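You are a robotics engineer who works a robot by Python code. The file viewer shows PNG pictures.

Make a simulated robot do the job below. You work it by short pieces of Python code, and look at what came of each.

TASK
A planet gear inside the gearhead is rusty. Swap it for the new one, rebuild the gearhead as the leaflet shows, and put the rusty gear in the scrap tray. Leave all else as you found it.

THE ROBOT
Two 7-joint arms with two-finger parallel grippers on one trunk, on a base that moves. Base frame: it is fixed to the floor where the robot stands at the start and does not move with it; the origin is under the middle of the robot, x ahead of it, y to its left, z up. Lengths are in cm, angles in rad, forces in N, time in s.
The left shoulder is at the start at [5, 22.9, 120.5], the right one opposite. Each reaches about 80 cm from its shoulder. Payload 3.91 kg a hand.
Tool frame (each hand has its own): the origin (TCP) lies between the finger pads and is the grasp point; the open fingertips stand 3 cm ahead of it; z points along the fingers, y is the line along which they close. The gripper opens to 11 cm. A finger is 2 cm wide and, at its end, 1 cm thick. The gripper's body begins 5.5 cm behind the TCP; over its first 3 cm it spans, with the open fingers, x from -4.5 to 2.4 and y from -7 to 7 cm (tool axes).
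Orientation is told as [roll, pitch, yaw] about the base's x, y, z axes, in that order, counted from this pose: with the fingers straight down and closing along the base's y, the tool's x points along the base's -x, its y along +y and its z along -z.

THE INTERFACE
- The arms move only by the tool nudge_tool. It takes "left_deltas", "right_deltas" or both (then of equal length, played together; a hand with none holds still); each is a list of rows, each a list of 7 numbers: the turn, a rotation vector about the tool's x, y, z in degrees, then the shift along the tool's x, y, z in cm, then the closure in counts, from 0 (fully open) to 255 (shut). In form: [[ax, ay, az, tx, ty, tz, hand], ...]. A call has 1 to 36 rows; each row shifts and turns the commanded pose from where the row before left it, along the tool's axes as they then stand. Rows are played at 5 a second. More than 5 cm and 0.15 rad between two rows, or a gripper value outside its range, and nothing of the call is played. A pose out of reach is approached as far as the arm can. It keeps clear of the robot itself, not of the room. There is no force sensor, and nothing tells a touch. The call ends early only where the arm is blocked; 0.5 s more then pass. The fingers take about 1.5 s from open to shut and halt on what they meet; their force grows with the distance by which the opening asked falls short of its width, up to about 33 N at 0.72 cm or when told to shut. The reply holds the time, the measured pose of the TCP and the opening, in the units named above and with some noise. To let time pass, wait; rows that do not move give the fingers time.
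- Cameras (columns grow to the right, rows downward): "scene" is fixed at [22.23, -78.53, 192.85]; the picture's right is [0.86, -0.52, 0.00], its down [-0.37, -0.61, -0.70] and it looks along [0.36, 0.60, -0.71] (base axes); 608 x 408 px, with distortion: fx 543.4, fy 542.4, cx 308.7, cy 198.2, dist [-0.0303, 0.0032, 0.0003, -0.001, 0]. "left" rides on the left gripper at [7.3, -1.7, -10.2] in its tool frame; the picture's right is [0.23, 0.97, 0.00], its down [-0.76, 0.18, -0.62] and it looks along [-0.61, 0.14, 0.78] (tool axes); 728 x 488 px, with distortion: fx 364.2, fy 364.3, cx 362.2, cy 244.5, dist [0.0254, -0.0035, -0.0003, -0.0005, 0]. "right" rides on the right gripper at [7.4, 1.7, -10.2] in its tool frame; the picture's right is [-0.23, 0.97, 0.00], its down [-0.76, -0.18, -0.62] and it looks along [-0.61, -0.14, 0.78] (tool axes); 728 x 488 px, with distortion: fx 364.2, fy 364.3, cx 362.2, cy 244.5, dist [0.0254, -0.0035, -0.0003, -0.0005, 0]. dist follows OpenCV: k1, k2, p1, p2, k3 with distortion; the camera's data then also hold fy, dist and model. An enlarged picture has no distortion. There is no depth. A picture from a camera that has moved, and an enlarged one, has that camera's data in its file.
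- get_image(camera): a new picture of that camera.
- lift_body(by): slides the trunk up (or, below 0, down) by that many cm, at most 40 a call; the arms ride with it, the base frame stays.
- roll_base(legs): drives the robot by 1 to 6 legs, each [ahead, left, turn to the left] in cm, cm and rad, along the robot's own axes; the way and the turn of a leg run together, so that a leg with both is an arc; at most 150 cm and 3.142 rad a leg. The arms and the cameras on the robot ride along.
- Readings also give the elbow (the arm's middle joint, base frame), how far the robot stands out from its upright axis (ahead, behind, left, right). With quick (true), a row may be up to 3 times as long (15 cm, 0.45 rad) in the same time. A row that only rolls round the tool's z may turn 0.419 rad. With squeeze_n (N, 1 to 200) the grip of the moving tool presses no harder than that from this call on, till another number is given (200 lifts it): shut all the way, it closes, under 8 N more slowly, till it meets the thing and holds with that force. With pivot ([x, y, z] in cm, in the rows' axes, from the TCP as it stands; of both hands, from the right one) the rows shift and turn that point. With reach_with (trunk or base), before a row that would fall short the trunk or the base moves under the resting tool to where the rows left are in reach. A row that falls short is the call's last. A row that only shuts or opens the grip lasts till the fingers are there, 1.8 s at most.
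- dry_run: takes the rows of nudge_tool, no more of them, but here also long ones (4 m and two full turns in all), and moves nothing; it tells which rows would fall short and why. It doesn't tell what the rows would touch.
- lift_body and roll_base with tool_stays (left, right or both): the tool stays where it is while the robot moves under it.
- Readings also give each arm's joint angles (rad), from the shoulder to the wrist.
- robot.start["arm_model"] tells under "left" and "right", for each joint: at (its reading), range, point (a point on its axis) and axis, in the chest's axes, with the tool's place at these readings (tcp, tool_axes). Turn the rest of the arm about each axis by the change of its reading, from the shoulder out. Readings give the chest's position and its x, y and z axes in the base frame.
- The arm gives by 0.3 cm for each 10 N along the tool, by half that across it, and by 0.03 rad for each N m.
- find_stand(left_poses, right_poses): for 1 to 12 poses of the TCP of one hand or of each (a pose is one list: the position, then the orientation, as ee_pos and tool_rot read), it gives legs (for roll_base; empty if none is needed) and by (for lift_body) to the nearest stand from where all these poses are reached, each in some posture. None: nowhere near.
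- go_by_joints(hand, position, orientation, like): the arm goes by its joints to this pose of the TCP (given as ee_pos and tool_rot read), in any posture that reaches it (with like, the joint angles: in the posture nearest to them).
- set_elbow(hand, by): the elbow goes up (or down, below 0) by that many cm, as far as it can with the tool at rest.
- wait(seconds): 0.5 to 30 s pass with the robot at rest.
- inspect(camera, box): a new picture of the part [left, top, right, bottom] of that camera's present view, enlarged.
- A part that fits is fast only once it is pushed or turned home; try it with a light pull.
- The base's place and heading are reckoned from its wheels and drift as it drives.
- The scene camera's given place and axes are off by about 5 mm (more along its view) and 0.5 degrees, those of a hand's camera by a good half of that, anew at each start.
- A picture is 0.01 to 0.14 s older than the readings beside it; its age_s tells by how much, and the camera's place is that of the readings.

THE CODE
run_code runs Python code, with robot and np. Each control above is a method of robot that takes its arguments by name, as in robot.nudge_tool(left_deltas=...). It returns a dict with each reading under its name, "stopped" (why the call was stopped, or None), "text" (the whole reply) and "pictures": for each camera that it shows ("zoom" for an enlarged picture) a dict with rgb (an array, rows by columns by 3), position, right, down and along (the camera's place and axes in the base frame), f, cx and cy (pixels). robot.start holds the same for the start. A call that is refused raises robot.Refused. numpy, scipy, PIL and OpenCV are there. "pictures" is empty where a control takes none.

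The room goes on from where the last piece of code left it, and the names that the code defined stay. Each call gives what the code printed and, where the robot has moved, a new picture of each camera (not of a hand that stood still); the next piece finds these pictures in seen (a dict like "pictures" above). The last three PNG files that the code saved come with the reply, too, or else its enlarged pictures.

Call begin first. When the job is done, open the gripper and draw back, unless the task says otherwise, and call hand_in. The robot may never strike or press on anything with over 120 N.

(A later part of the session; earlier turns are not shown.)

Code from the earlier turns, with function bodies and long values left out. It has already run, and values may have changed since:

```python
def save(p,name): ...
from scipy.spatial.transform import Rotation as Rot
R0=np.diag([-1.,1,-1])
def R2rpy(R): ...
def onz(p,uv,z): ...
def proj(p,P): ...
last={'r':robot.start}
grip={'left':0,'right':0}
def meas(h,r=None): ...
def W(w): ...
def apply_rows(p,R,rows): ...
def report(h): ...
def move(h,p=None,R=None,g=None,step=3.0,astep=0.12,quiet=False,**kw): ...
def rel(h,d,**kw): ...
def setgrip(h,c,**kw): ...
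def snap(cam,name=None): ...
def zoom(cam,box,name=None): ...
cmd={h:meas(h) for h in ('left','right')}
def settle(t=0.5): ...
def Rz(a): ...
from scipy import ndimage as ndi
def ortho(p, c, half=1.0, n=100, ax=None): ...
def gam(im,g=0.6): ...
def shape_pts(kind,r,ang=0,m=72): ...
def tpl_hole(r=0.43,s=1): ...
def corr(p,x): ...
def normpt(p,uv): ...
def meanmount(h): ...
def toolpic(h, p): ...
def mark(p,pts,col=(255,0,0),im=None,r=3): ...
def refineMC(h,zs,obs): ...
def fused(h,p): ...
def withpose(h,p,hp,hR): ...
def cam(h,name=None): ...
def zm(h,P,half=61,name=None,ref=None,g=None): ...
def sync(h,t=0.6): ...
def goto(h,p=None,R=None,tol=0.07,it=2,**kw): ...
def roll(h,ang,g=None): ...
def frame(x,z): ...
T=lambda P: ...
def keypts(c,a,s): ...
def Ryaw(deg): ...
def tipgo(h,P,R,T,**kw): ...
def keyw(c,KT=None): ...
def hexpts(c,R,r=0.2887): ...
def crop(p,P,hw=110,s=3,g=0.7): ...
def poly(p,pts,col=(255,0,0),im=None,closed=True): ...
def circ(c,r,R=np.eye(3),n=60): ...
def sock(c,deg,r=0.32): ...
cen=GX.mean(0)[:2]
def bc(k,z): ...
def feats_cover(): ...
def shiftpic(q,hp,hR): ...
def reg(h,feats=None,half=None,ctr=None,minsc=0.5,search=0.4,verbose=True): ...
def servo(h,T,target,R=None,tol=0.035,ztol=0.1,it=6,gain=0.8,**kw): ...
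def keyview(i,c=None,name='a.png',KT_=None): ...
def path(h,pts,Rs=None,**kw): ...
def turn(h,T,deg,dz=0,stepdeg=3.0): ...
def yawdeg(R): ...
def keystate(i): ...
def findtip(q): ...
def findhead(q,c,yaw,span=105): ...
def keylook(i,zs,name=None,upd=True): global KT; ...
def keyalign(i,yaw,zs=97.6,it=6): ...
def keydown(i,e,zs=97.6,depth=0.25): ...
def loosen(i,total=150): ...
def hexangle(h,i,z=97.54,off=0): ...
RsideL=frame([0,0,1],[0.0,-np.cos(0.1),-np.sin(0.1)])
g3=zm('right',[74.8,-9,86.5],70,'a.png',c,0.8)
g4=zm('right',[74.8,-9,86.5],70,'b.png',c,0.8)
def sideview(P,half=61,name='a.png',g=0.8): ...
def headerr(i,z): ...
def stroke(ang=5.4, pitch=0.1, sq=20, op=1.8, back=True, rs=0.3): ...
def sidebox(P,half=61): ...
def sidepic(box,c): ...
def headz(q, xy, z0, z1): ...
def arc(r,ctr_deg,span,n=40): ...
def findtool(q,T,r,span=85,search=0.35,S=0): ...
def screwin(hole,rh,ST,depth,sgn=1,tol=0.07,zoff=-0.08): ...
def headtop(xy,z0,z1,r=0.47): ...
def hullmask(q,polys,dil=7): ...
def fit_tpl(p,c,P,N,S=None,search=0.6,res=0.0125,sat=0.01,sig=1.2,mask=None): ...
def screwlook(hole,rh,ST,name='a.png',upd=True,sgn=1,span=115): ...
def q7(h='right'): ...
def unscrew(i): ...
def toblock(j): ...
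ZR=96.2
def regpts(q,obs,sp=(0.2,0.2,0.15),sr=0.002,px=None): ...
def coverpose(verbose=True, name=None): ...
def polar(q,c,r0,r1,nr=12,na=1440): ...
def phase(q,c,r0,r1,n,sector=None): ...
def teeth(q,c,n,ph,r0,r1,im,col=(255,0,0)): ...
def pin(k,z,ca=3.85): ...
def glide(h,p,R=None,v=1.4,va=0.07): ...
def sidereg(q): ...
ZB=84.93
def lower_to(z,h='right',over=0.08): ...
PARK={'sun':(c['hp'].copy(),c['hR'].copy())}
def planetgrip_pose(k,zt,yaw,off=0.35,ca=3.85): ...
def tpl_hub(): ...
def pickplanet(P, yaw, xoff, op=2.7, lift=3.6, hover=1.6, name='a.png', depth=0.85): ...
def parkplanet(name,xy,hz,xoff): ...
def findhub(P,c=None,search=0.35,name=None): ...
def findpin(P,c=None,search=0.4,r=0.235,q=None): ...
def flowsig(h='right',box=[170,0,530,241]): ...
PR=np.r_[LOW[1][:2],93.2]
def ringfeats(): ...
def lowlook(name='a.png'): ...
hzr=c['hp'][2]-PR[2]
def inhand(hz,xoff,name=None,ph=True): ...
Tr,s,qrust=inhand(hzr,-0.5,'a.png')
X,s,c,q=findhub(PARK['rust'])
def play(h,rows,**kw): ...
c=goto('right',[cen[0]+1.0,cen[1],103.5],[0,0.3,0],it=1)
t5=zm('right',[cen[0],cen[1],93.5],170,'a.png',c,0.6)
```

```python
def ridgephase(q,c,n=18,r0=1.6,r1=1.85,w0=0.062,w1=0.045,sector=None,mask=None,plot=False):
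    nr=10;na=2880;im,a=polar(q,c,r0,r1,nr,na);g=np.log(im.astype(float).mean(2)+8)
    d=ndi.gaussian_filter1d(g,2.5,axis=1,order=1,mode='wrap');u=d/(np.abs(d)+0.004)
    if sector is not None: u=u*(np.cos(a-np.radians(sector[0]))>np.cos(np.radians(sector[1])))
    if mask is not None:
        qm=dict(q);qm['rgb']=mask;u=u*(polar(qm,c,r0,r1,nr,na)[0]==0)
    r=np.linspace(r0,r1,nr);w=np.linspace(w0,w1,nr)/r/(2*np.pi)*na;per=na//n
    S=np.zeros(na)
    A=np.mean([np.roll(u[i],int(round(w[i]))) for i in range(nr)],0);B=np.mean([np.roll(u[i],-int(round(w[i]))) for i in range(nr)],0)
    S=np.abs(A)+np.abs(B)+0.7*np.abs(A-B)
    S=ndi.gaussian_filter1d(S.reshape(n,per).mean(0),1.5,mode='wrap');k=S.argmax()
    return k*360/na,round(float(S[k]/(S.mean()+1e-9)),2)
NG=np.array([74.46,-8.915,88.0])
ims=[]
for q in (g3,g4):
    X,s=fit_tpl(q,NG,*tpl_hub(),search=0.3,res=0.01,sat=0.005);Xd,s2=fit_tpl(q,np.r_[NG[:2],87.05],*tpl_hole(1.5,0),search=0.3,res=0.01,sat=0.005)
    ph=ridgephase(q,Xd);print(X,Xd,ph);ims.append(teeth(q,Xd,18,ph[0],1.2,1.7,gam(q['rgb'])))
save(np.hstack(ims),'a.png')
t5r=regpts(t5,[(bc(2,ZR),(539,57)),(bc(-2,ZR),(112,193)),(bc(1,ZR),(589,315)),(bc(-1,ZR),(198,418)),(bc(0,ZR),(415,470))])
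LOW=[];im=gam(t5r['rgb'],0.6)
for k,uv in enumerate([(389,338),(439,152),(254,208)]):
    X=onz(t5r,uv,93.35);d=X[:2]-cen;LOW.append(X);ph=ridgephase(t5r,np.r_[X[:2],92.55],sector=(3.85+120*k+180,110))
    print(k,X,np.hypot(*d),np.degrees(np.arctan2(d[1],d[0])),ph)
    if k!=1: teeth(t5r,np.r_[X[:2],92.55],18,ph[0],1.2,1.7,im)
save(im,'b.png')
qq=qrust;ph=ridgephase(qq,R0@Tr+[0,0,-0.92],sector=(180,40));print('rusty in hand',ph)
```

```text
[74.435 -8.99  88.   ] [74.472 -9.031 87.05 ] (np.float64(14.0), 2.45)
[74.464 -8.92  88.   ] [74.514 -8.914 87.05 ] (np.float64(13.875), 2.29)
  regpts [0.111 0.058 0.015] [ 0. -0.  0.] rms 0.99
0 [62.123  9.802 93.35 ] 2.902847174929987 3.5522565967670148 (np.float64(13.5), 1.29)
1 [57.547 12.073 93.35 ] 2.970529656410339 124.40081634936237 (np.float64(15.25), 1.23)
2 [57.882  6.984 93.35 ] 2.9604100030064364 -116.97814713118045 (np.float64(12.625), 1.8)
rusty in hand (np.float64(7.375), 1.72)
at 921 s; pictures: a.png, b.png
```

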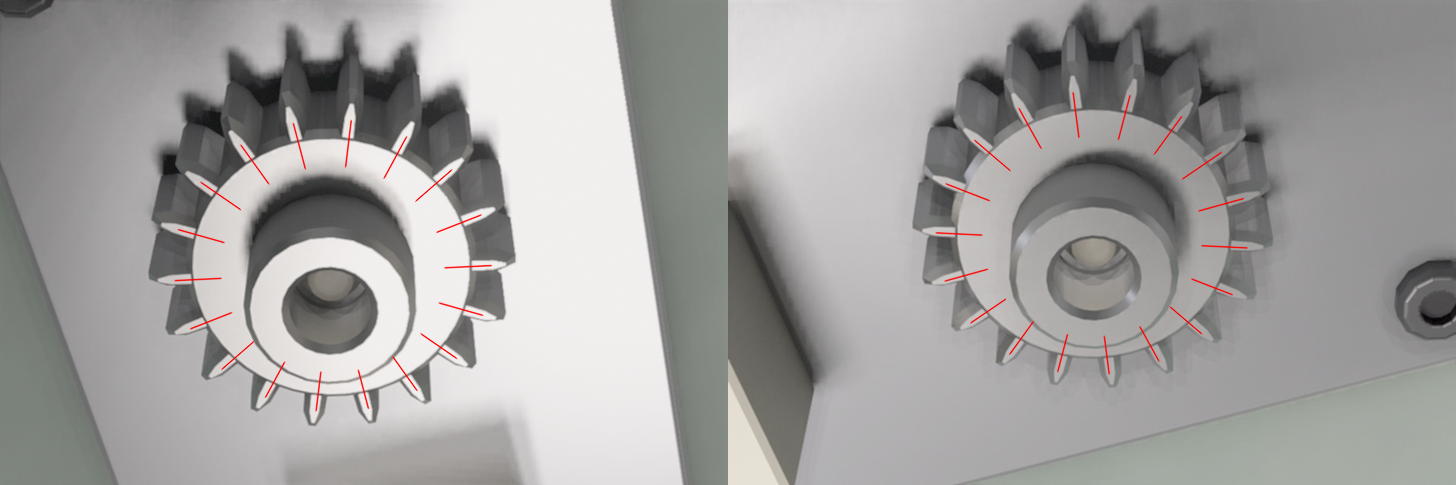

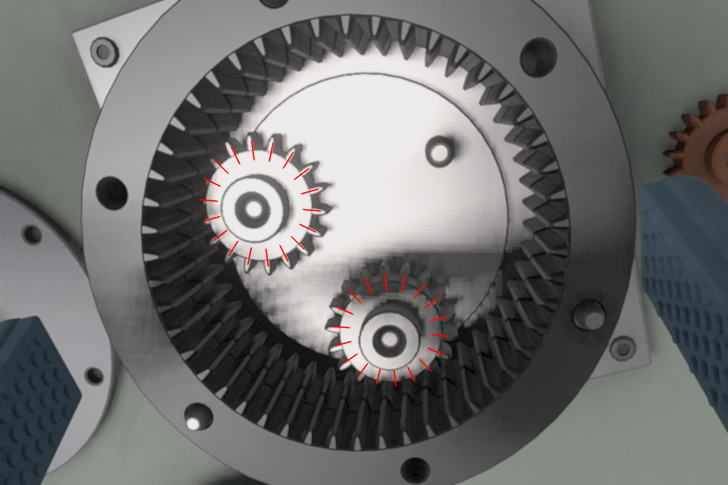

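```python
setgrip('right',W(2.7));move('right',[70,-6,106],[0,0,0],quiet=True);move('right',NG+[0,0,10],Ryaw(3.9),quiet=True)
hz=pickplanet(NG,3.9,-0.5,depth=0.78,lift=4)
def inhand(hz,xoff,name=None):
    q=zoom('right',[275,130,425,231]);qt=withpose('right',q,np.zeros(3),R0)
    fm=hullmask(qt,[[R0@np.array([sx*1.05,sy,z]) for sx in(-1,1) for sy in ys for z in (3,-2)] for ys in ((0.8,2.3),(-0.8,-2.3))],3)
    X,s=fit_tpl(qt,R0@np.array([xoff,0,hz]),*tpl_hub(),search=0.3,res=0.01,sig=1.5,sat=0.005,mask=fm)
    ph=ridgephase(qt,X+[0,0,-0.95],sector=(180,45),mask=fm)
    im=gam(q['rgb'],0.5);poly(qt,circ(X,0.46),im=im);poly(qt,circ(X,0.8),im=im);teeth(qt,X+[0,0,-0.95],18,ph[0],1.2,1.7,im,(0,255,0))
    poly(qt,circ(X+[0,0,-0.95],1.5),(0,255,0),im=im)
    if name: save(im,name)
    print('  in hand',R0@X,round(s,2),'phase',ph);return R0@X,ph[0]
Tn,phn=inhand(hz,-0.5,'b.png')
```

```text
right width 2.72
right at [74.107 -9.063 91.852] rpy [0.005 0.001 0.071] e [ 0.145 -0.114  0.032] ea [0.005 0.002 0.003] w 2.72 q7 -2.332
  hub [0.069 0.048 0.   ] 0.65 err [ 0.072 -0.149  1.631]
  hub [-0.03   0.038  0.   ] 0.67 err [ 0.055 -0.004  0.988]
right width 1.73
  gripped at [74.058 -8.931 90.323] hub top in tool z 2.3230259444090677
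  in hand [-0.467 -0.068  2.323] 0.41 phase (np.float64(10.0), 1.76)
at 937 s; pictures: scene, right, a.png, b.png
```

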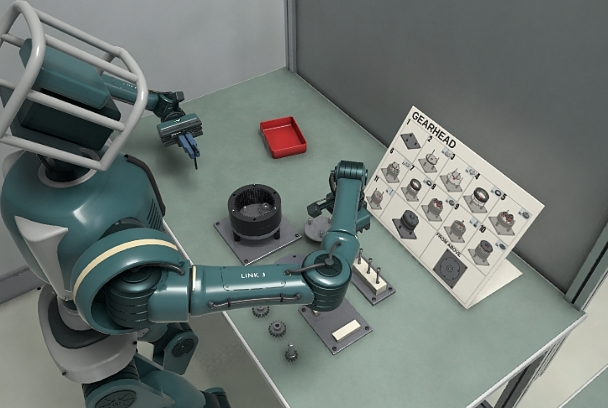

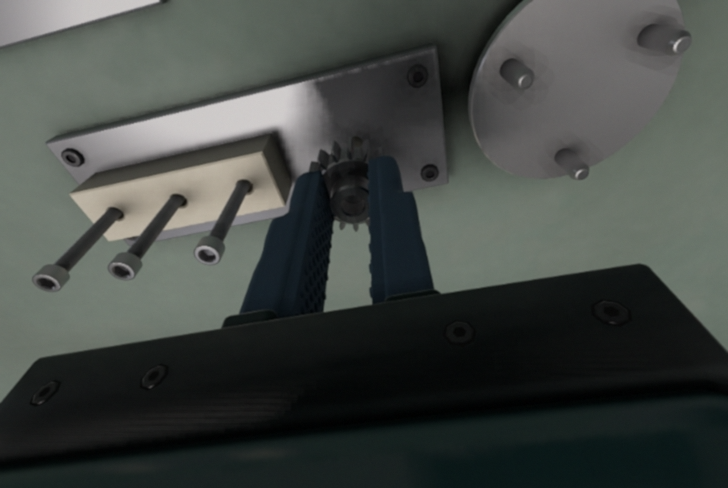

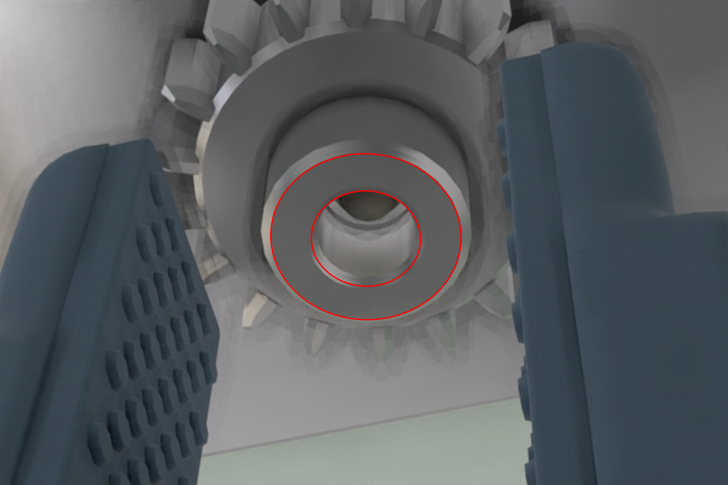

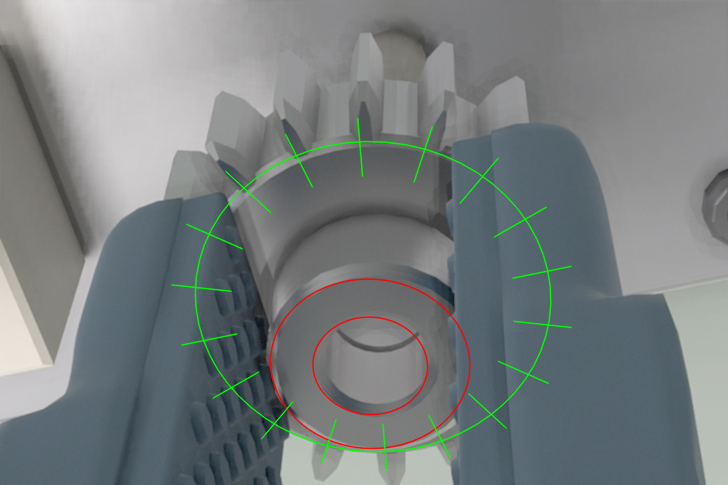

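```python
Tn=np.array([Tn[0],-0.03,Tn[2]])
def twopins(Pa,Pb,c=None,name=None,hub=False):
    c=c or cam('right');out=[];ims=[]
    for P in (Pa,Pb):
        q=zm('right',P,61,None,c)
        if hub: X,s=fit_tpl(q,P,*tpl_hub(),search=0.3,res=0.01,sig=1.5,sat=0.005)
        else: X,s=fit_tpl(q,P,*tpl_hole(0.235,0),search=0.25,res=0.008,sig=1.5,sat=0.01)
        out.append((X,s));a=crop(q,X,hw=110,s=1);ims.append(poly(a,circ(X,0.46 if hub else 0.235)))
    (A,s1),(B,s2)=out;m=(A+B)/2;d=(B-A);L=np.linalg.norm(d);n=np.array([-d[1],d[0],0])/L
    if (np.r_[cen,0]-m)[:2]@n[:2]<0: n=-n
    print('  pins',A-Pa,B-Pb,round(s1,2),round(s2,2),'L',round(L,3),'dir',round(np.degrees(np.arctan2(n[1],n[0])),2))
    if name: save(np.hstack(ims),name)
    return m+4.5*n,np.degrees(np.arctan2(n[1],n[0])),c
glide('right',[73,-7,103]);glide('right',[cen[0],cen[1],104])
glide('right',cmd['right'][0],Ryaw(-120),va=0.1);glide('right',cmd['right'][0],Ryaw(-236),va=0.1)
PT=pin(1,93.35,3.75);TB=Tn+[0,0,2.1]
c=tipgo('right',np.r_[PT[:2],97.0],Ryaw(123.75),TB,it=2,step=1)
Pt,dr,c=twopins(pin(0,93.35,3.75),pin(2,93.35,3.75),name='a.png');b=c['hp']+c['hR']@TB;print(Pt,b,b-Pt)
sideview([58,11,96.8],70,'b.png',0.6)
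```

```text
right at [ 57.744  11.621 101.361] rpy [-0.002  0.003  2.162] e [-0.05  -0.09  -0.062] ea [-0.002 -0.003  0.003] w 1.73 q7 2.548
  pins [-0.149 -0.088  0.   ] [-0.047  0.008  0.   ] 0.75 0.66 L 5.058 dir 123.49
[57.477 12.087 93.35 ] [57.522 12.018 96.936] [ 0.045 -0.07   3.586]
at 961 s; pictures: scene, right, a.png, b.png
```

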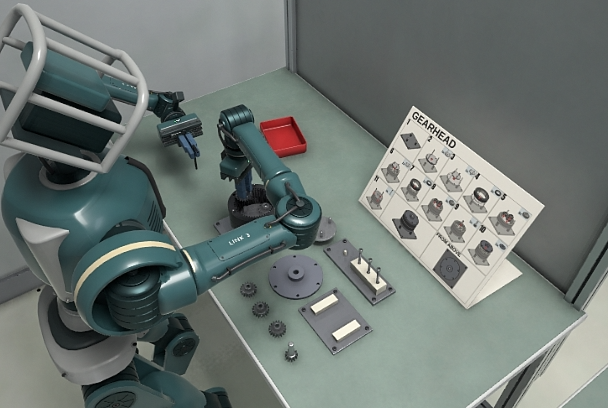

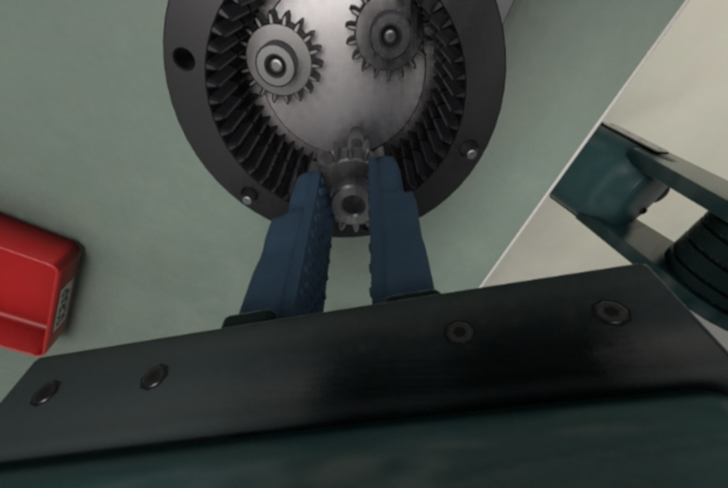

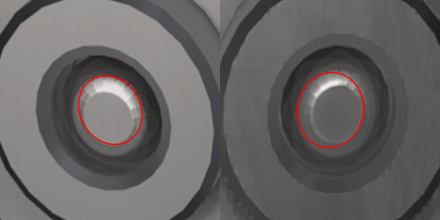

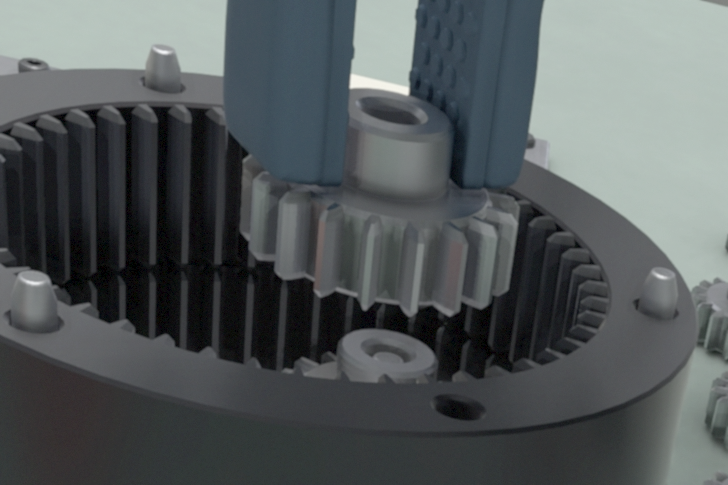

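```python
Ph,dr,c=twopins(pin(0,93.47,3.75),pin(2,93.47,3.75),name='a.png',hub=True);b=c['hp']+c['hR']@TB;print(Ph,b-Ph)
q=zm('right',bc(0,ZR),61,None,c);X,s=fit_tpl(q,bc(0,ZR),*tpl_hole(0.36,1),search=0.3);print('hole',X-bc(0,ZR),s)
def stepdown(T,dz,n,lim=0.22,h='right',dxy=(0,0)):
    c=cam(h);lag0=c['hp'][2]-cmd[h][0][2]
    for k in range(n):
        rel(h,[dxy[0]/n,dxy[1]/n,-dz],step=0.15,quiet=True);settle(0.5);c=cam(h);lag=c['hp'][2]-cmd[h][0][2]-lag0
        print('   at',c['hp']+c['hR']@T,'lag',round(lag,2),'rp',R2rpy(c['hR'])[:2])
        if lag>lim: return False
    return True
ok=stepdown(TB,0.35,5,lim=0.28)
sideview([58,11,96.5],70,'b.png',0.6)
```

```text
pins [-0.12  -0.029  0.   ] [-0.09   0.047  0.   ] 0.85 0.57 L 5.129 dir 123.23
[57.488 12.148 93.47 ] [ 0.034 -0.131  3.466]
hole [-0.145 -0.055  0.   ] 0.7937718629837036
   at [57.627 12.071 96.561] lag -0.03 rp [-0.002  0.002]
   at [57.584 12.09  96.272] lag 0.04 rp [-0.001  0.003]
   at [57.571 12.032 95.946] lag 0.06 rp [-0.002  0.003]
   at [57.538 12.137 95.635] lag 0.1 rp [-0.002  0.002]
   at [57.517 12.212 95.251] lag 0.06 rp [-0.003  0.002]
at 968 s; pictures: scene, right, a.png, b.png
```

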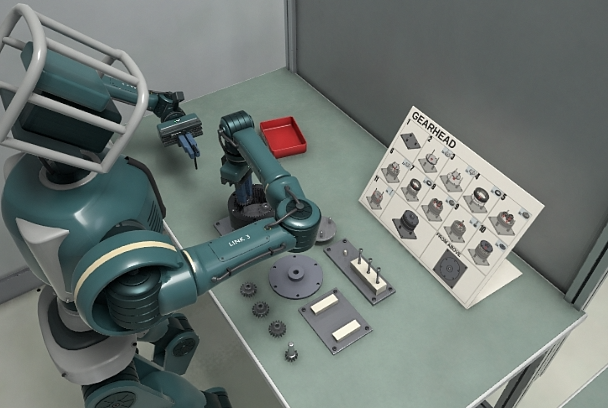

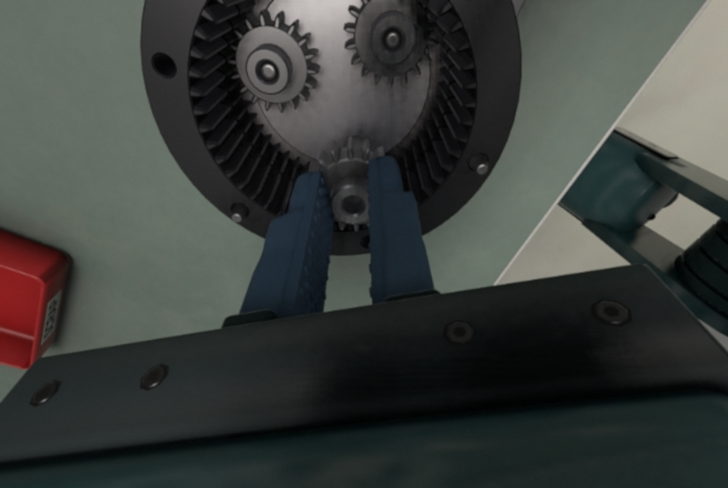

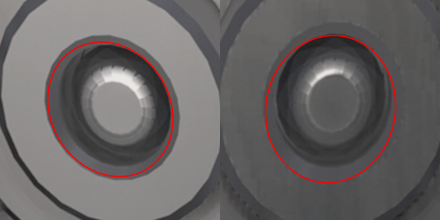

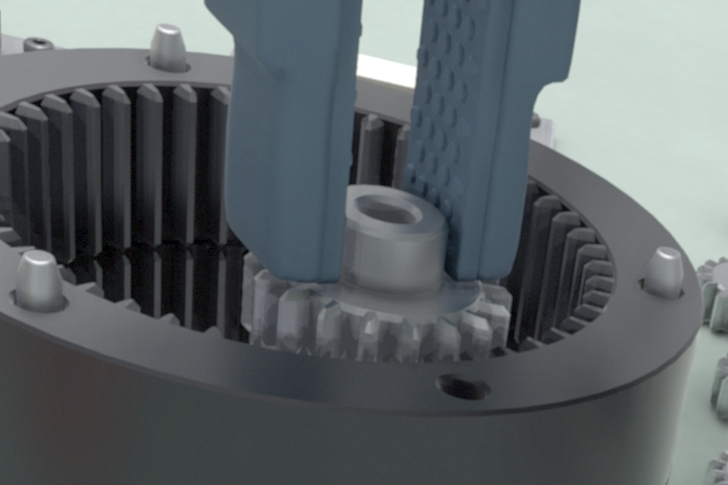

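```python
ok=stepdown(TB,0.5,3,lim=0.28)
for k in range(3):
    Ph,dr,c=twopins(pin(0,93.47,3.75),pin(2,93.47,3.75),name='a.png',hub=True);b=c['hp']+c['hR']@TB;e=b-Ph;print(Ph,e)
    if np.hypot(*e[:2])<0.08: break
    rel('right',[-0.7*e[0],-0.7*e[1],0],quiet=True);settle()
if ok: ok=stepdown(TB,0.3,5,lim=0.28)
inhand(Tn[2],Tn[0],'b.png')
```

```text
at [57.556 12.217 94.746] lag -0.0 rp [-0.002  0.002]
   at [57.598 11.985 94.33 ] lag 0.08 rp [-0.002  0.003]
   at [57.528 12.068 93.707] lag -0.04 rp [-0.002  0.003]
  pins [-0.088 -0.05   0.   ] [0.001 0.06  0.   ] 0.86 0.55 L 5.061 dir 123.28
[57.546 12.142 93.47 ] [-0.019 -0.074  0.237]
   at [57.563 12.068 93.568] lag 0.16 rp [-0.004  0.002]
   at [57.55  12.227 93.256] lag 0.15 rp [-0.003  0.002]
   at [57.556 12.089 92.86 ] lag 0.05 rp [-0.002  0.004]
   at [57.513 12.096 92.64 ] lag 0.13 rp [-0.003  0.003]
   at [57.487 12.071 92.334] lag 0.13 rp [-0.002  0.003]
  in hand [-0.459 -0.05   2.323] 0.42 phase (np.float64(8.875), 1.7)
at 979 s; pictures: scene, right, a.png, b.png
```

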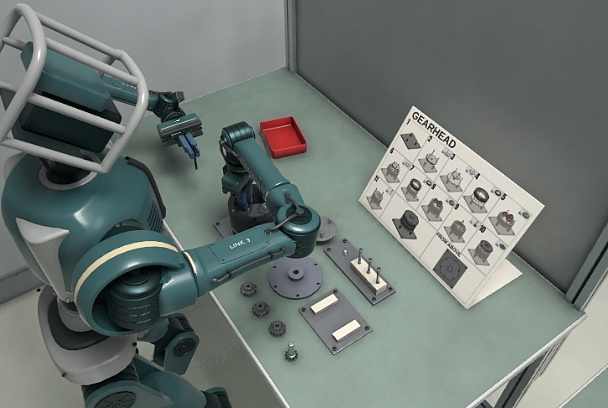

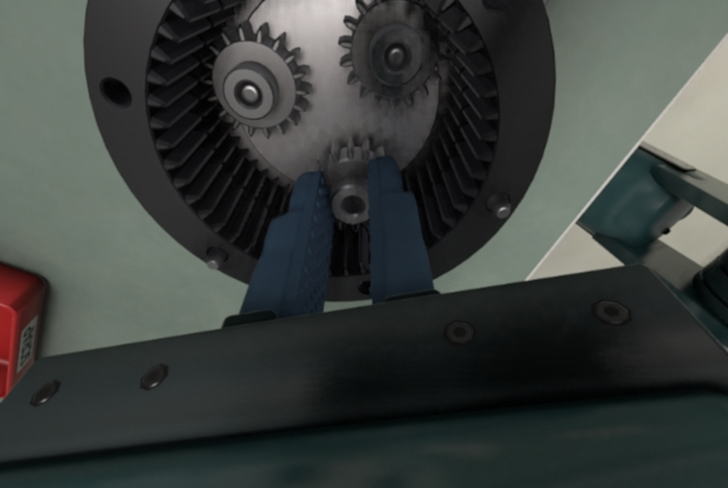

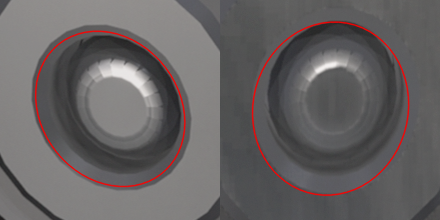

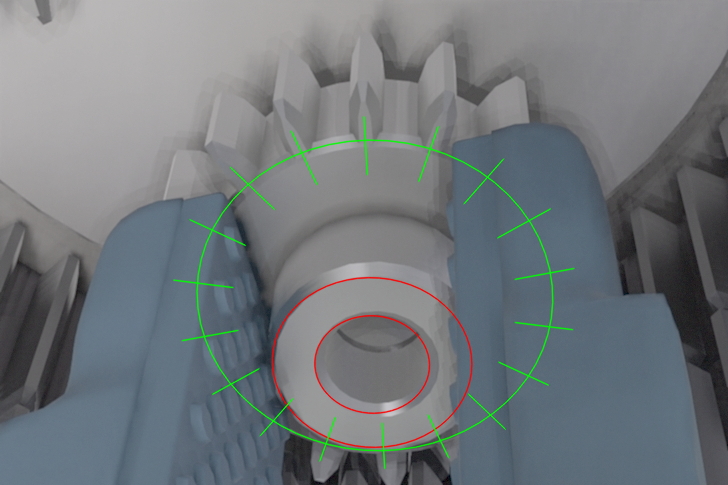

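```python
ok=stepdown(TB,0.3,2,lim=0.25)
ok=stepdown(TB,0.15,5,lim=0.2)
inhand(Tn[2],Tn[0],'b.png')
```

```text
at [57.536 12.101 91.934] lag -0.1 rp [-0.002  0.003]
   at [57.537 12.165 91.733] lag -0.0 rp [-0.001  0.002]
   at [57.47  12.175 91.56 ] lag -0.02 rp [-0.004  0.002]
   at [57.565 12.139 91.338] lag -0.09 rp [-0.002  0.003]
   at [57.616 12.185 91.296] lag 0.01 rp [-0.002  0.002]
   at [57.547 12.107 91.22 ] lag 0.09 rp [-0.002  0.001]
   at [57.596 12.079 91.215] lag 0.23 rp [-0.003  0.   ]
  in hand [-0.46  -0.043  2.323] 0.46 phase (np.float64(9.25), 1.65)
at 986 s; pictures: scene, right, b.png
```

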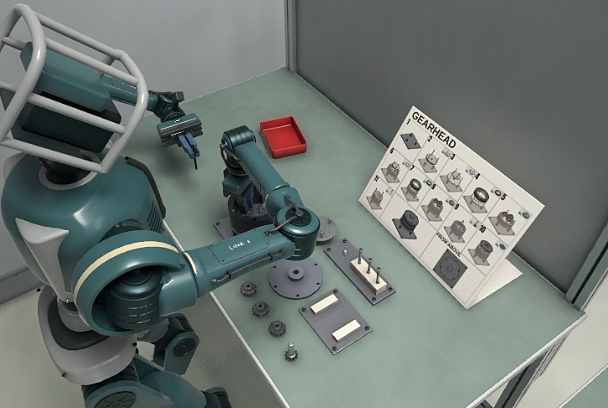

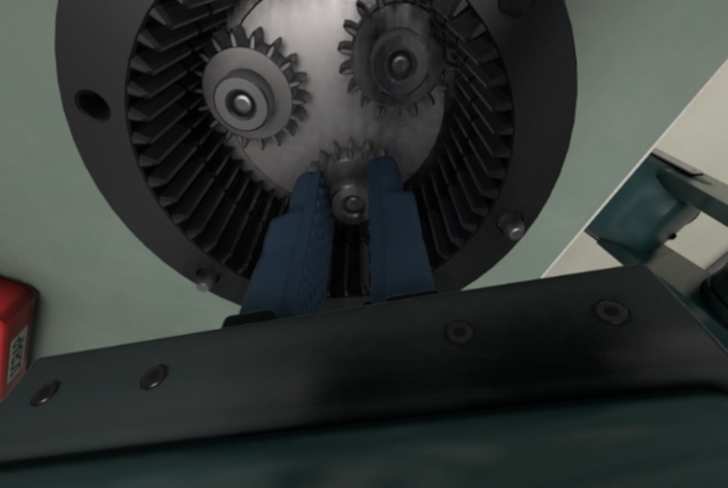

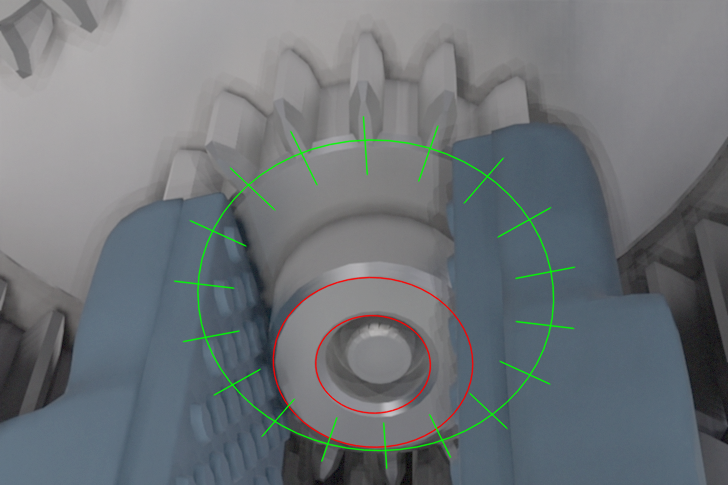

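```python
rel('right',[0,0,0.25],quiet=True);setgrip('right',W(2.3));rel('right',[0,0,5],step=0.4,quiet=True);rel('right',[0,0,5],quiet=True)
roll('right',-np.radians(236));setgrip('right',0)
c=goto('right',[cen[0]+1.5,cen[1],103.5],[0,0.35,0],it=1)
t6=zm('right',[cen[0],cen[1],93.5],170,None,c)
def regring(q):
    obs=[]
    for k in (0,2,-2):
        X,s=fit_tpl(q,bc(k,ZR),*tpl_hole(0.36,1),search=0.35)
        if s>0.5: obs.append((bc(k,ZR),proj(q,X)[0]))
    print('  ring holes',len(obs));return regpts(q,obs)
t6r=regring(t6);im=gam(t6r['rgb'],0.6)
def stage(q,zh,im,ca=3.75):
    out=[]
    for k in range(3):
        X,s=fit_tpl(q,pin(k,zh-0.95,ca),*tpl_hole(1.5,0),search=0.3,res=0.015,sat=0.005);d=X[:2]-cen
        ph=ridgephase(q,X,sector=(ca+120*k+180,110));teeth(q,X,18,ph[0],1.2,1.7,im);poly(q,circ(X,1.5),(0,255,0),im=im)
        print(k,X,round(s,2),np.hypot(*d).round(3),np.degrees(np.arctan2(d[1],d[0])).round(2),ph);out.append((X,ph[0]))
    return out
st=stage(t6r,93.4,im);save(im,'a.png')
```

```text
right width 2.33
right width 11.02
right at [ 60.707   9.567 103.425] rpy [-0.001  0.352  0.002] e [-0.018 -0.055 -0.075] ea [-0.001  0.002  0.003] w 11.02 q7 -1.847
  ring holes 3
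  regpts [0.023 0.074 0.018] [ 0.    -0.001  0.   ] rms 0.46
0 [62.241  9.818 92.45 ] 0.66 3.022 3.72 (np.float64(15.0), 1.51)
1 [57.587 12.095 92.45 ] 0.77 2.967 123.52 (np.float64(13.75), 1.89)
2 [57.933  6.885 92.45 ] 0.8 3.027 -115.28 (np.float64(13.625), 2.05)
at 999 s; pictures: scene, right, a.png
```

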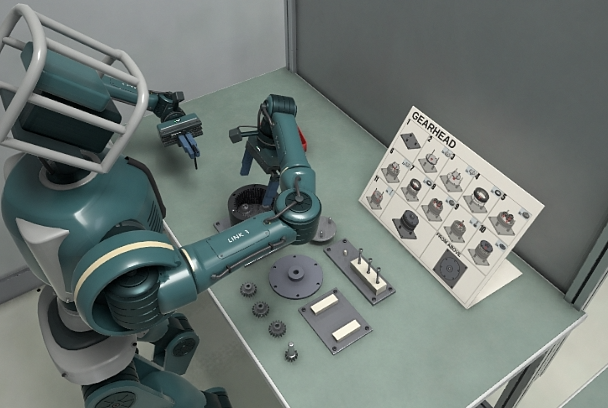

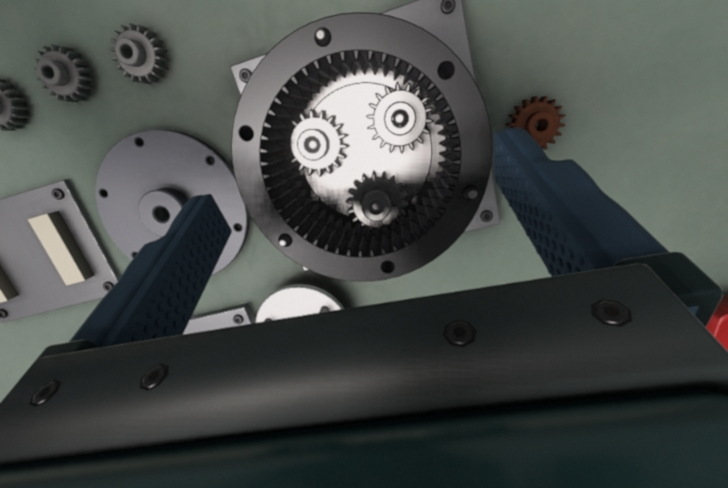

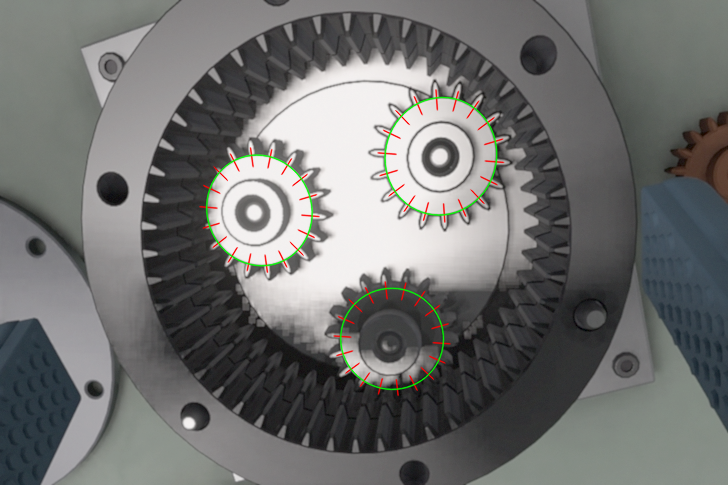

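```python
def tpl_pintop():
    P1,N1=shape_pts('c',0.2);return P1,N1,None
def fitpins(Ps,c=None,name='a.png',search=0.3):
    # pin tops: flat (r=0.2) plus the shoulder of the taper (r=0.39, 0.33 lower) seen as an offset circle
    c=c or cam('right');out=[];ims=[]
    for P in Ps:
        q=zm('right',P,61,None,c);o=np.array(q['position']);d=(P-o);sh=-(d[:2]/abs(d[2]))*0.33
        P1,N1=shape_pts('c',0.235);a0=np.degrees(np.arctan2(d[1],d[0]));P2,N2=arc(0.385,a0,110,60)
        X,s=fit_tpl(q,P,np.vstack([P1,P2+sh]),np.vstack([N1,N2]),search=search,res=0.008,sig=1.5,sat=0.01)
        out.append(X);print('  pin',X-P,round(s,2));a=crop(q,X,hw=110,s=1);im=poly(a,circ(X,0.235));poly(a,circ(X-[0,0,0.33],0.385),(0,255,0),im);ims.append(im)
    if name: save(np.hstack(ims),name)
    return np.array(out),c
hp0,hR0=PARK['car'];PP=[hp0+hR0@np.array(v) for v in ([-0.15,0,1.35],[4.35,-2.6,1.35],[4.35,2.6,1.35])]
setgrip('right',W(1.9));move('right',[72,2,106],Ryaw(3.8),quiet=True)
c=goto('right',hp0+[-1,0,4],Ryaw(3.8),it=1)
X,c=fitpins(PP,c);print(X,X.mean(0),[np.degrees(np.arctan2(*(x-X.mean(0))[[1,0]])) for x in X],np.linalg.norm((X-X.mean(0)),axis=1))
```

```text
right width 1.86
right at [75.092  0.916 94.886] rpy [-0.002 -0.001  0.064] e [ 0.051  0.066 -0.005] ea [-0.002 -0.001 -0.002] w 1.86 q7 -2.269
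  pin [-0.068  0.048  0.   ] 0.68
  pin [-0.045  0.075  0.   ] 0.79
  pin [-0.012  0.064  0.   ] 0.72
[[76.126  0.909 89.541]
 [71.83  -1.954 89.528]
 [71.522  3.224 89.53 ]] [73.159  0.727 89.533] [np.float64(3.5204298944497485), np.float64(-116.37646716919936), np.float64(123.25056548728702)] [2.973 2.992 2.987]
at 1005 s; pictures: scene, right, a.png
```

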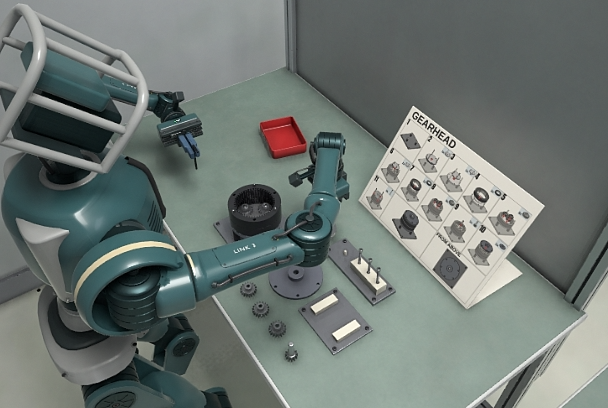

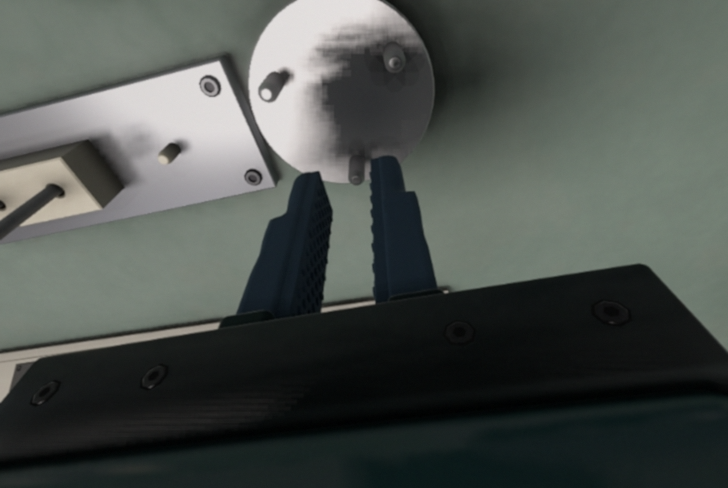

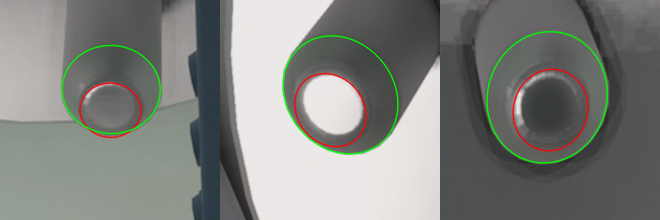

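```python
Tp=np.array([-0.15,0,1.35]);PP=list(X)
tipgo('right',X[0]+[0,0,2.2],Ryaw(3.6),Tp,it=1,step=1)
for dz in (0.7,0.0):
    X,c=fitpins(PP);e=c['hp']+c['hR']@Tp-X[0];print(e)
    rel('right',[-e[0]*.8,-e[1]*.8,dz-e[2]],step=0.3,quiet=True);settle()
X,c=fitpins(PP);e=c['hp']+c['hR']@Tp-X[0];print(e)
if abs(e[1])>0.07: rel('right',[0,-e[1]*.8,0],quiet=True);settle()
setgrip('right',255,squeeze_n=200);settle()
rel('right',[0,0,1.0],step=0.15,quiet=True);settle()
def carinhand(name='b.png'):
    c=cam('right');X,c=fitpins([c['hp']+c['hR']@np.array(v) for v in ([4.35,-2.6,1.35],[4.35,2.6,1.35])],c,name)
    A,B=[c['hR'].T@(x-c['hp']) for x in X];m=(A+B)/2;d=(B-A)/np.linalg.norm(B-A);n=np.array([-d[1],d[0],0]);n=n if n[0]<0 else -n
    ang=np.degrees(np.arctan2(n[1],-n[0]));print('  carrier centre',m+1.5*n,'held pin',m+4.5*n,'L',np.linalg.norm(B-A),'angle vs tool',ang);return m+1.5*n,ang
Cc,ca_=carinhand()
```

```text
right at [76.001  0.816 93.004] rpy [-0.003 -0.002  0.065] e [ 0.024 -0.084 -0.087] ea [-0.002 -0.002  0.002] w 1.86 q7 -2.321
  pin [-0.084 -0.072  0.   ] 0.57
  pin [-0.08 -0.07  0.  ] 0.78
  pin [-0.081 -0.066  0.   ] 0.57
[ 0.111 -0.014  2.113]
  pin [-0.103  0.017  0.   ] 0.51
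  pin [-0.076  0.008  0.   ] 0.81
  pin [-0.077 -0.01   0.   ] 0.65
[ 0.024 -0.09   0.681]
  pin [-0.145 -0.067  0.   ] 0.52
  pin [-0.134 -0.071  0.   ] 0.82
  pin [-0.144 -0.075  0.   ] 0.67
[-0.037 -0.044  0.045]
right width 0.74
  pin [-0.029  0.114  0.   ] 0.81
  pin [0.071 0.063 0.   ] 0.62
  carrier centre [2.824 0.059 1.35 ] held pin [-0.176  0.003  1.35 ] L 5.143251079321746 angle vs tool -1.0663704839188712
at 1014 s; pictures: scene, right, a.png, b.png
```

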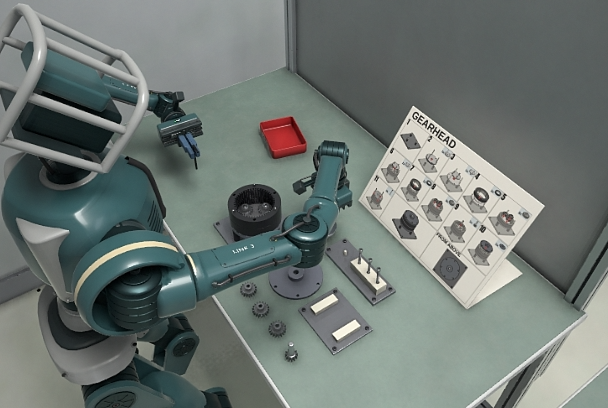

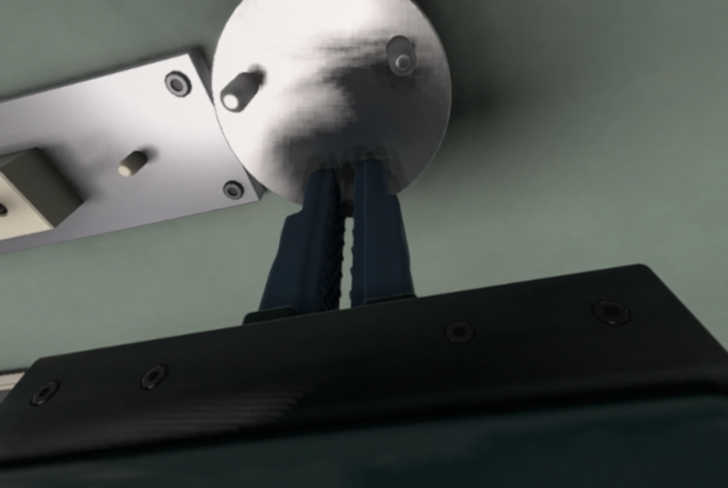

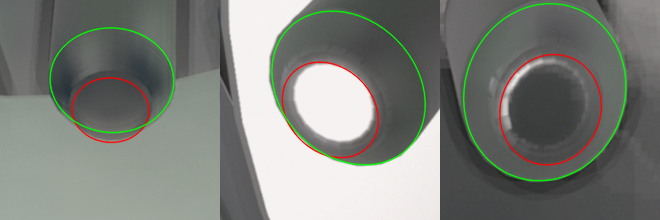

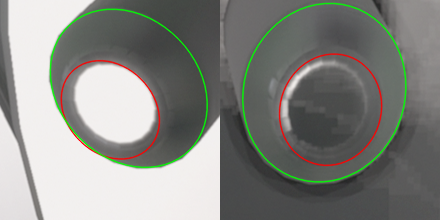

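```python
im,a=polar(t6r,np.r_[cen,ZR],4.9,6.7,181,720);g=np.log(im.astype(float).mean(2)+8);d=np.median(np.gradient(g,axis=0),axis=1);rr=np.linspace(4.9,6.7,181)
print([(round(rr[i],2),round(d[i],3)) for i in range(1,180) if abs(d[i])>0.012 and abs(d[i])>=abs(d[i-1]) and abs(d[i])>=abs(d[i+1])])
TC=np.array([Cc[0],Cc[1],5.97]);RC=Ryaw(3.85-ca_)
glide('right',[cmd['right'][0][0],cmd['right'][0][1],104],v=1.0)
glide('right',np.r_[cen,98.0]-RC@TC,RC,v=1.0)
c=tipgo('right',np.r_[cen,97.0],RC,TC,it=2,step=0.5)
Cc,ca_=carinhand()
ok=stepdown(TC,0.8,5,lim=0.3)
c=cam('right');q=withpose('right',zoom('right',[80,0,560,322]),c['hp'],c['hR']);im=gam(q['rgb'],0.6)
for r in (5.15,6.42): poly(q,circ(np.r_[cen,ZR],r),im=im)
for k in range(6): poly(q,circ(bc(k,ZR),0.36),im=im)
poly(q,circ(c['hp']+c['hR']@[TC[0],TC[1],3.35],4.13),(0,255,0),im=im);save(im,'a.png')
```

```text
[(np.float64(4.98), np.float64(0.019)), (np.float64(5.01), np.float64(-0.014)), (np.float64(5.06), np.float64(0.222)), (np.float64(6.47), np.float64(-0.026)), (np.float64(6.53), np.float64(0.067))]
right at [ 61.92    9.832 102.737] rpy [-0.001  0.001  0.082] e [-0.123  0.027 -0.233] ea [-0.001  0.001 -0.004] w 0.73 q7 -1.792
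  pin [-0.036  0.121  0.   ] 0.74
  pin [0.06  0.056 0.   ] 0.57
  carrier centre [2.831 0.061 1.35 ] held pin [-0.169  0.008  1.35 ] L 5.128714053875561 angle vs tool -1.005603916608036
   at [59.042  9.721 95.81 ] lag -0.16 rp [0.001 0.001]
   at [59.232  9.698 95.281] lag 0.11 rp [-0.001  0.002]
   at [59.284  9.591 94.425] lag 0.05 rp [0.001 0.001]
   at [59.165  9.552 93.66 ] lag 0.09 rp [0.    0.002]
   at [59.153  9.732 92.855] lag 0.08 rp [0.    0.001]
at 1037 s; pictures: scene, right, b.png, a.png
```

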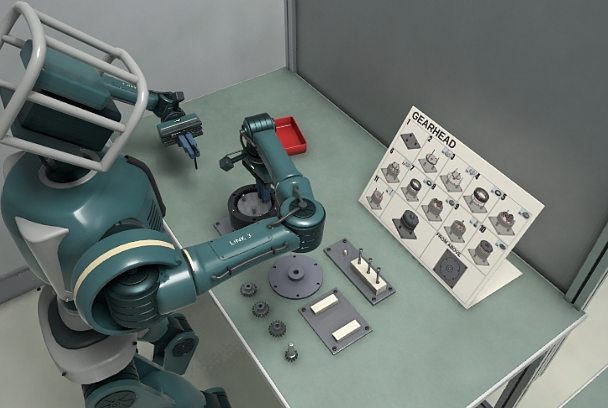

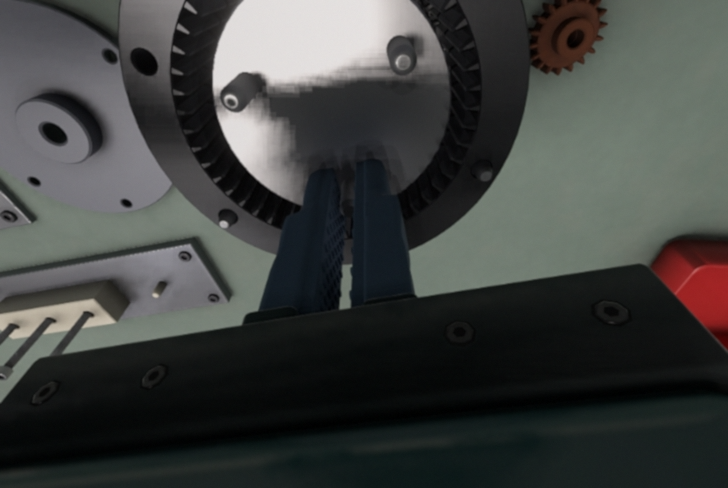

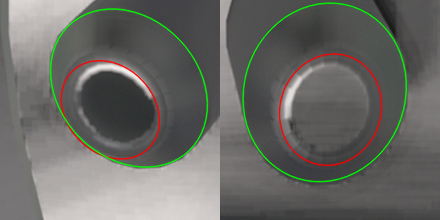

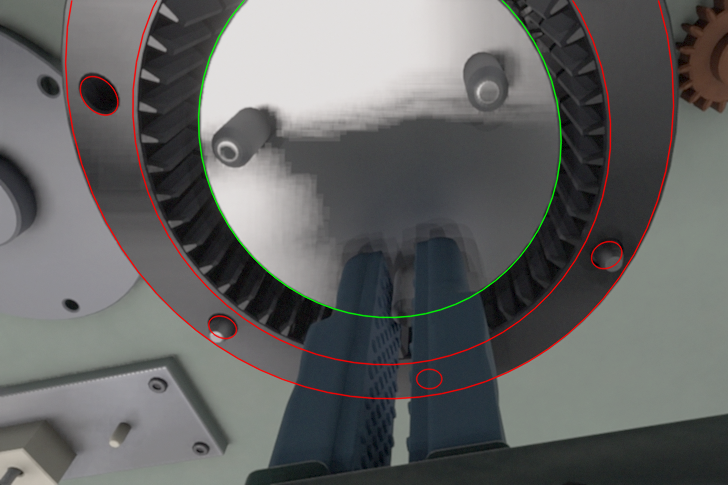

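```python
def fingermask(q,dil=4):
    w=last['r']['right_gripper_width']/2
    P=[[q['hp']+q['hR']@np.array([sx*1.1,s*y,z]) for sx in(-1,1) for y in (w-0.1,w+1.5) for z in (3.05,-4)] for s in (-1,1)]
    return hullmask(q,P,dil)
def ringcentre(c=None,extra=None,name=None):
    c=c or cam('right');U=proj(c,circ(np.r_[cen,ZR],5.5));lo=np.maximum(U.min(0),0);hi=np.minimum(U.max(0),[728,310])
    q=withpose('right',zoom('right',[lo[0],lo[1],hi[0],hi[1]]),c['hp'],c['hR']);m=fingermask(q)
    if extra: m|=hullmask(q,extra,4)
    P,N=shape_pts('c',5.06,m=240);X,s=fit_tpl(q,np.r_[cen,ZR],P,N,np.ones(len(P)),search=0.3,res=0.02,mask=m)
    if name: save(poly(q,circ(X,5.06),im=gam(q['rgb'],0.6)),name)
    return X,s,c
def centre_on(T,target_off,tol=0.07,it=4,extra=None,name='a.png'):
    for k in range(it+1):
        c=cam('right');X,s,c=ringcentre(c,extra(c) if extra else None,name);b=c['hp']+c['hR']@T;e=b-X-np.r_[target_off[:2],0]
        print('  ring',X[:2]-cen,round(s,2),'err',e[:2],'z',round(b[2],2),'rpy',R2rpy(c['hR']))
        if np.hypot(*e[:2])<tol or k==it: break
        rel('right',[-0.75*e[0],-0.75*e[1],0],quiet=True);settle()
    return e
e=centre_on(TC,[0,0])
ok=stepdown(TC,0.2,9,lim=0.25)
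```

```text
ring [-0.053  0.02 ] 0.47 err [-0.019  0.09 ] z 92.86 rpy [0.    0.001 0.083]
  ring [0.039 0.01 ] 0.45 err [ 0.05  -0.055] z 92.81 rpy [-0.     0.     0.083]
  ring [-0.024  0.062] 0.46 err [-0.011  0.001] z 92.89 rpy [0.    0.001 0.082]
   at [59.154  9.69  92.621] lag -0.07 rp [-0.001  0.001]
   at [59.16   9.687 92.52 ] lag 0.03 rp [0.    0.001]
   at [59.161  9.65  92.176] lag -0.11 rp [-0.     0.001]
   at [59.223  9.679 92.097] lag 0.01 rp [-0.001  0.   ]
   at [59.144  9.63  91.91 ] lag 0.02 rp [0.    0.001]
   at [59.199  9.661 91.715] lag 0.03 rp [0.001 0.001]
   at [59.222  9.673 91.511] lag 0.02 rp [-0.001  0.002]
   at [59.284  9.749 91.475] lag 0.17 rp [0.001 0.007]
   at [59.252  9.689 91.333] lag 0.24 rp [0.    0.004]
at 1050 s; pictures: scene, right, a.png
```

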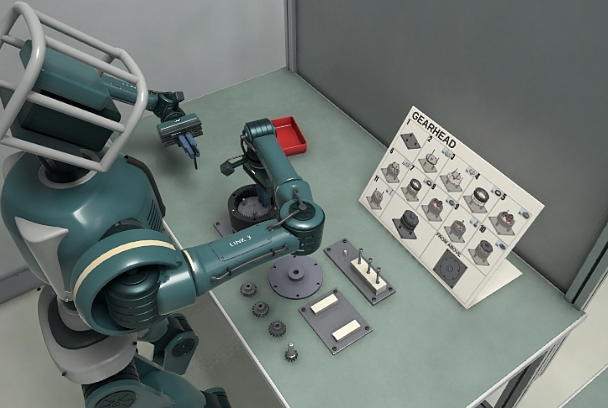

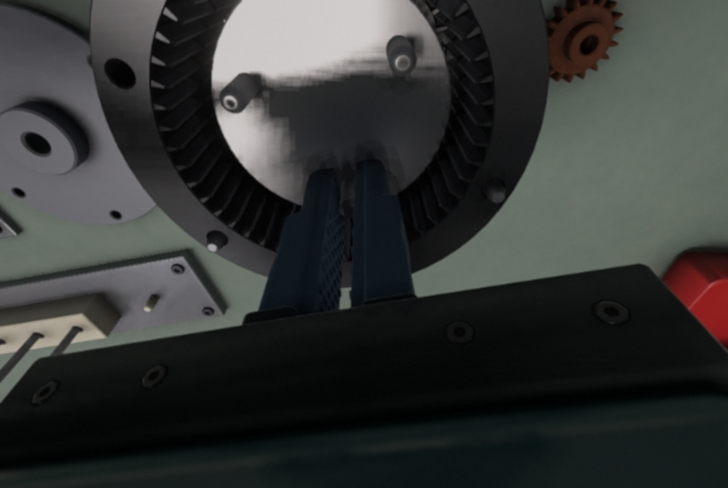

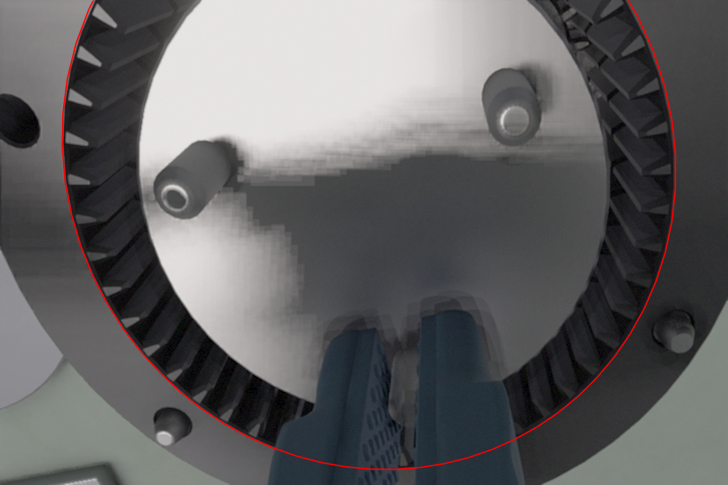

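```python
rel('right',[0,0,0.15],quiet=True);setgrip('right',W(1.7));rel('right',[0,0,3],step=0.5,quiet=True);rel('right',[0,0,4],quiet=True);setgrip('right',0)
c=goto('right',[cen[0]+1.5,cen[1],103.5],[0,0.35,0],it=1)
t7r=regring(zm('right',[cen[0],cen[1],94.5],170,None,c))
X,c=fitpins([pin(k,95.93) for k in range(3)],t7r,'b.png');m=X.mean(0);print(m,[np.degrees(np.arctan2(*(x-m)[[1,0]])).round(2) for x in X],np.linalg.norm((X-m),axis=1))
sv=sideview([cen[0],cen[1],96],95,'a.png',0.7)
```

```text
right width 1.73
right width 11.0
right at [ 60.66    9.608 103.585] rpy [-0.009  0.347 -0.002] e [-0.066 -0.015  0.085] ea [-0.008 -0.003  0.001] w 11.0 q7 -1.838
  ring holes 3
  regpts [0.046 0.04  0.078] [ 0.    -0.001  0.001] rms 0.73
  pin [0.292 0.292 0.   ] 0.0
  pin [-0.021  0.063  0.   ] 0.6
  pin [0.292 0.292 0.   ] 0.0
[59.413  9.838 95.93 ] [np.float64(5.13), np.float64(128.79), np.float64(-114.96)] [3.11  3.    2.886]
at 1058 s; pictures: scene, right, b.png, a.png
```

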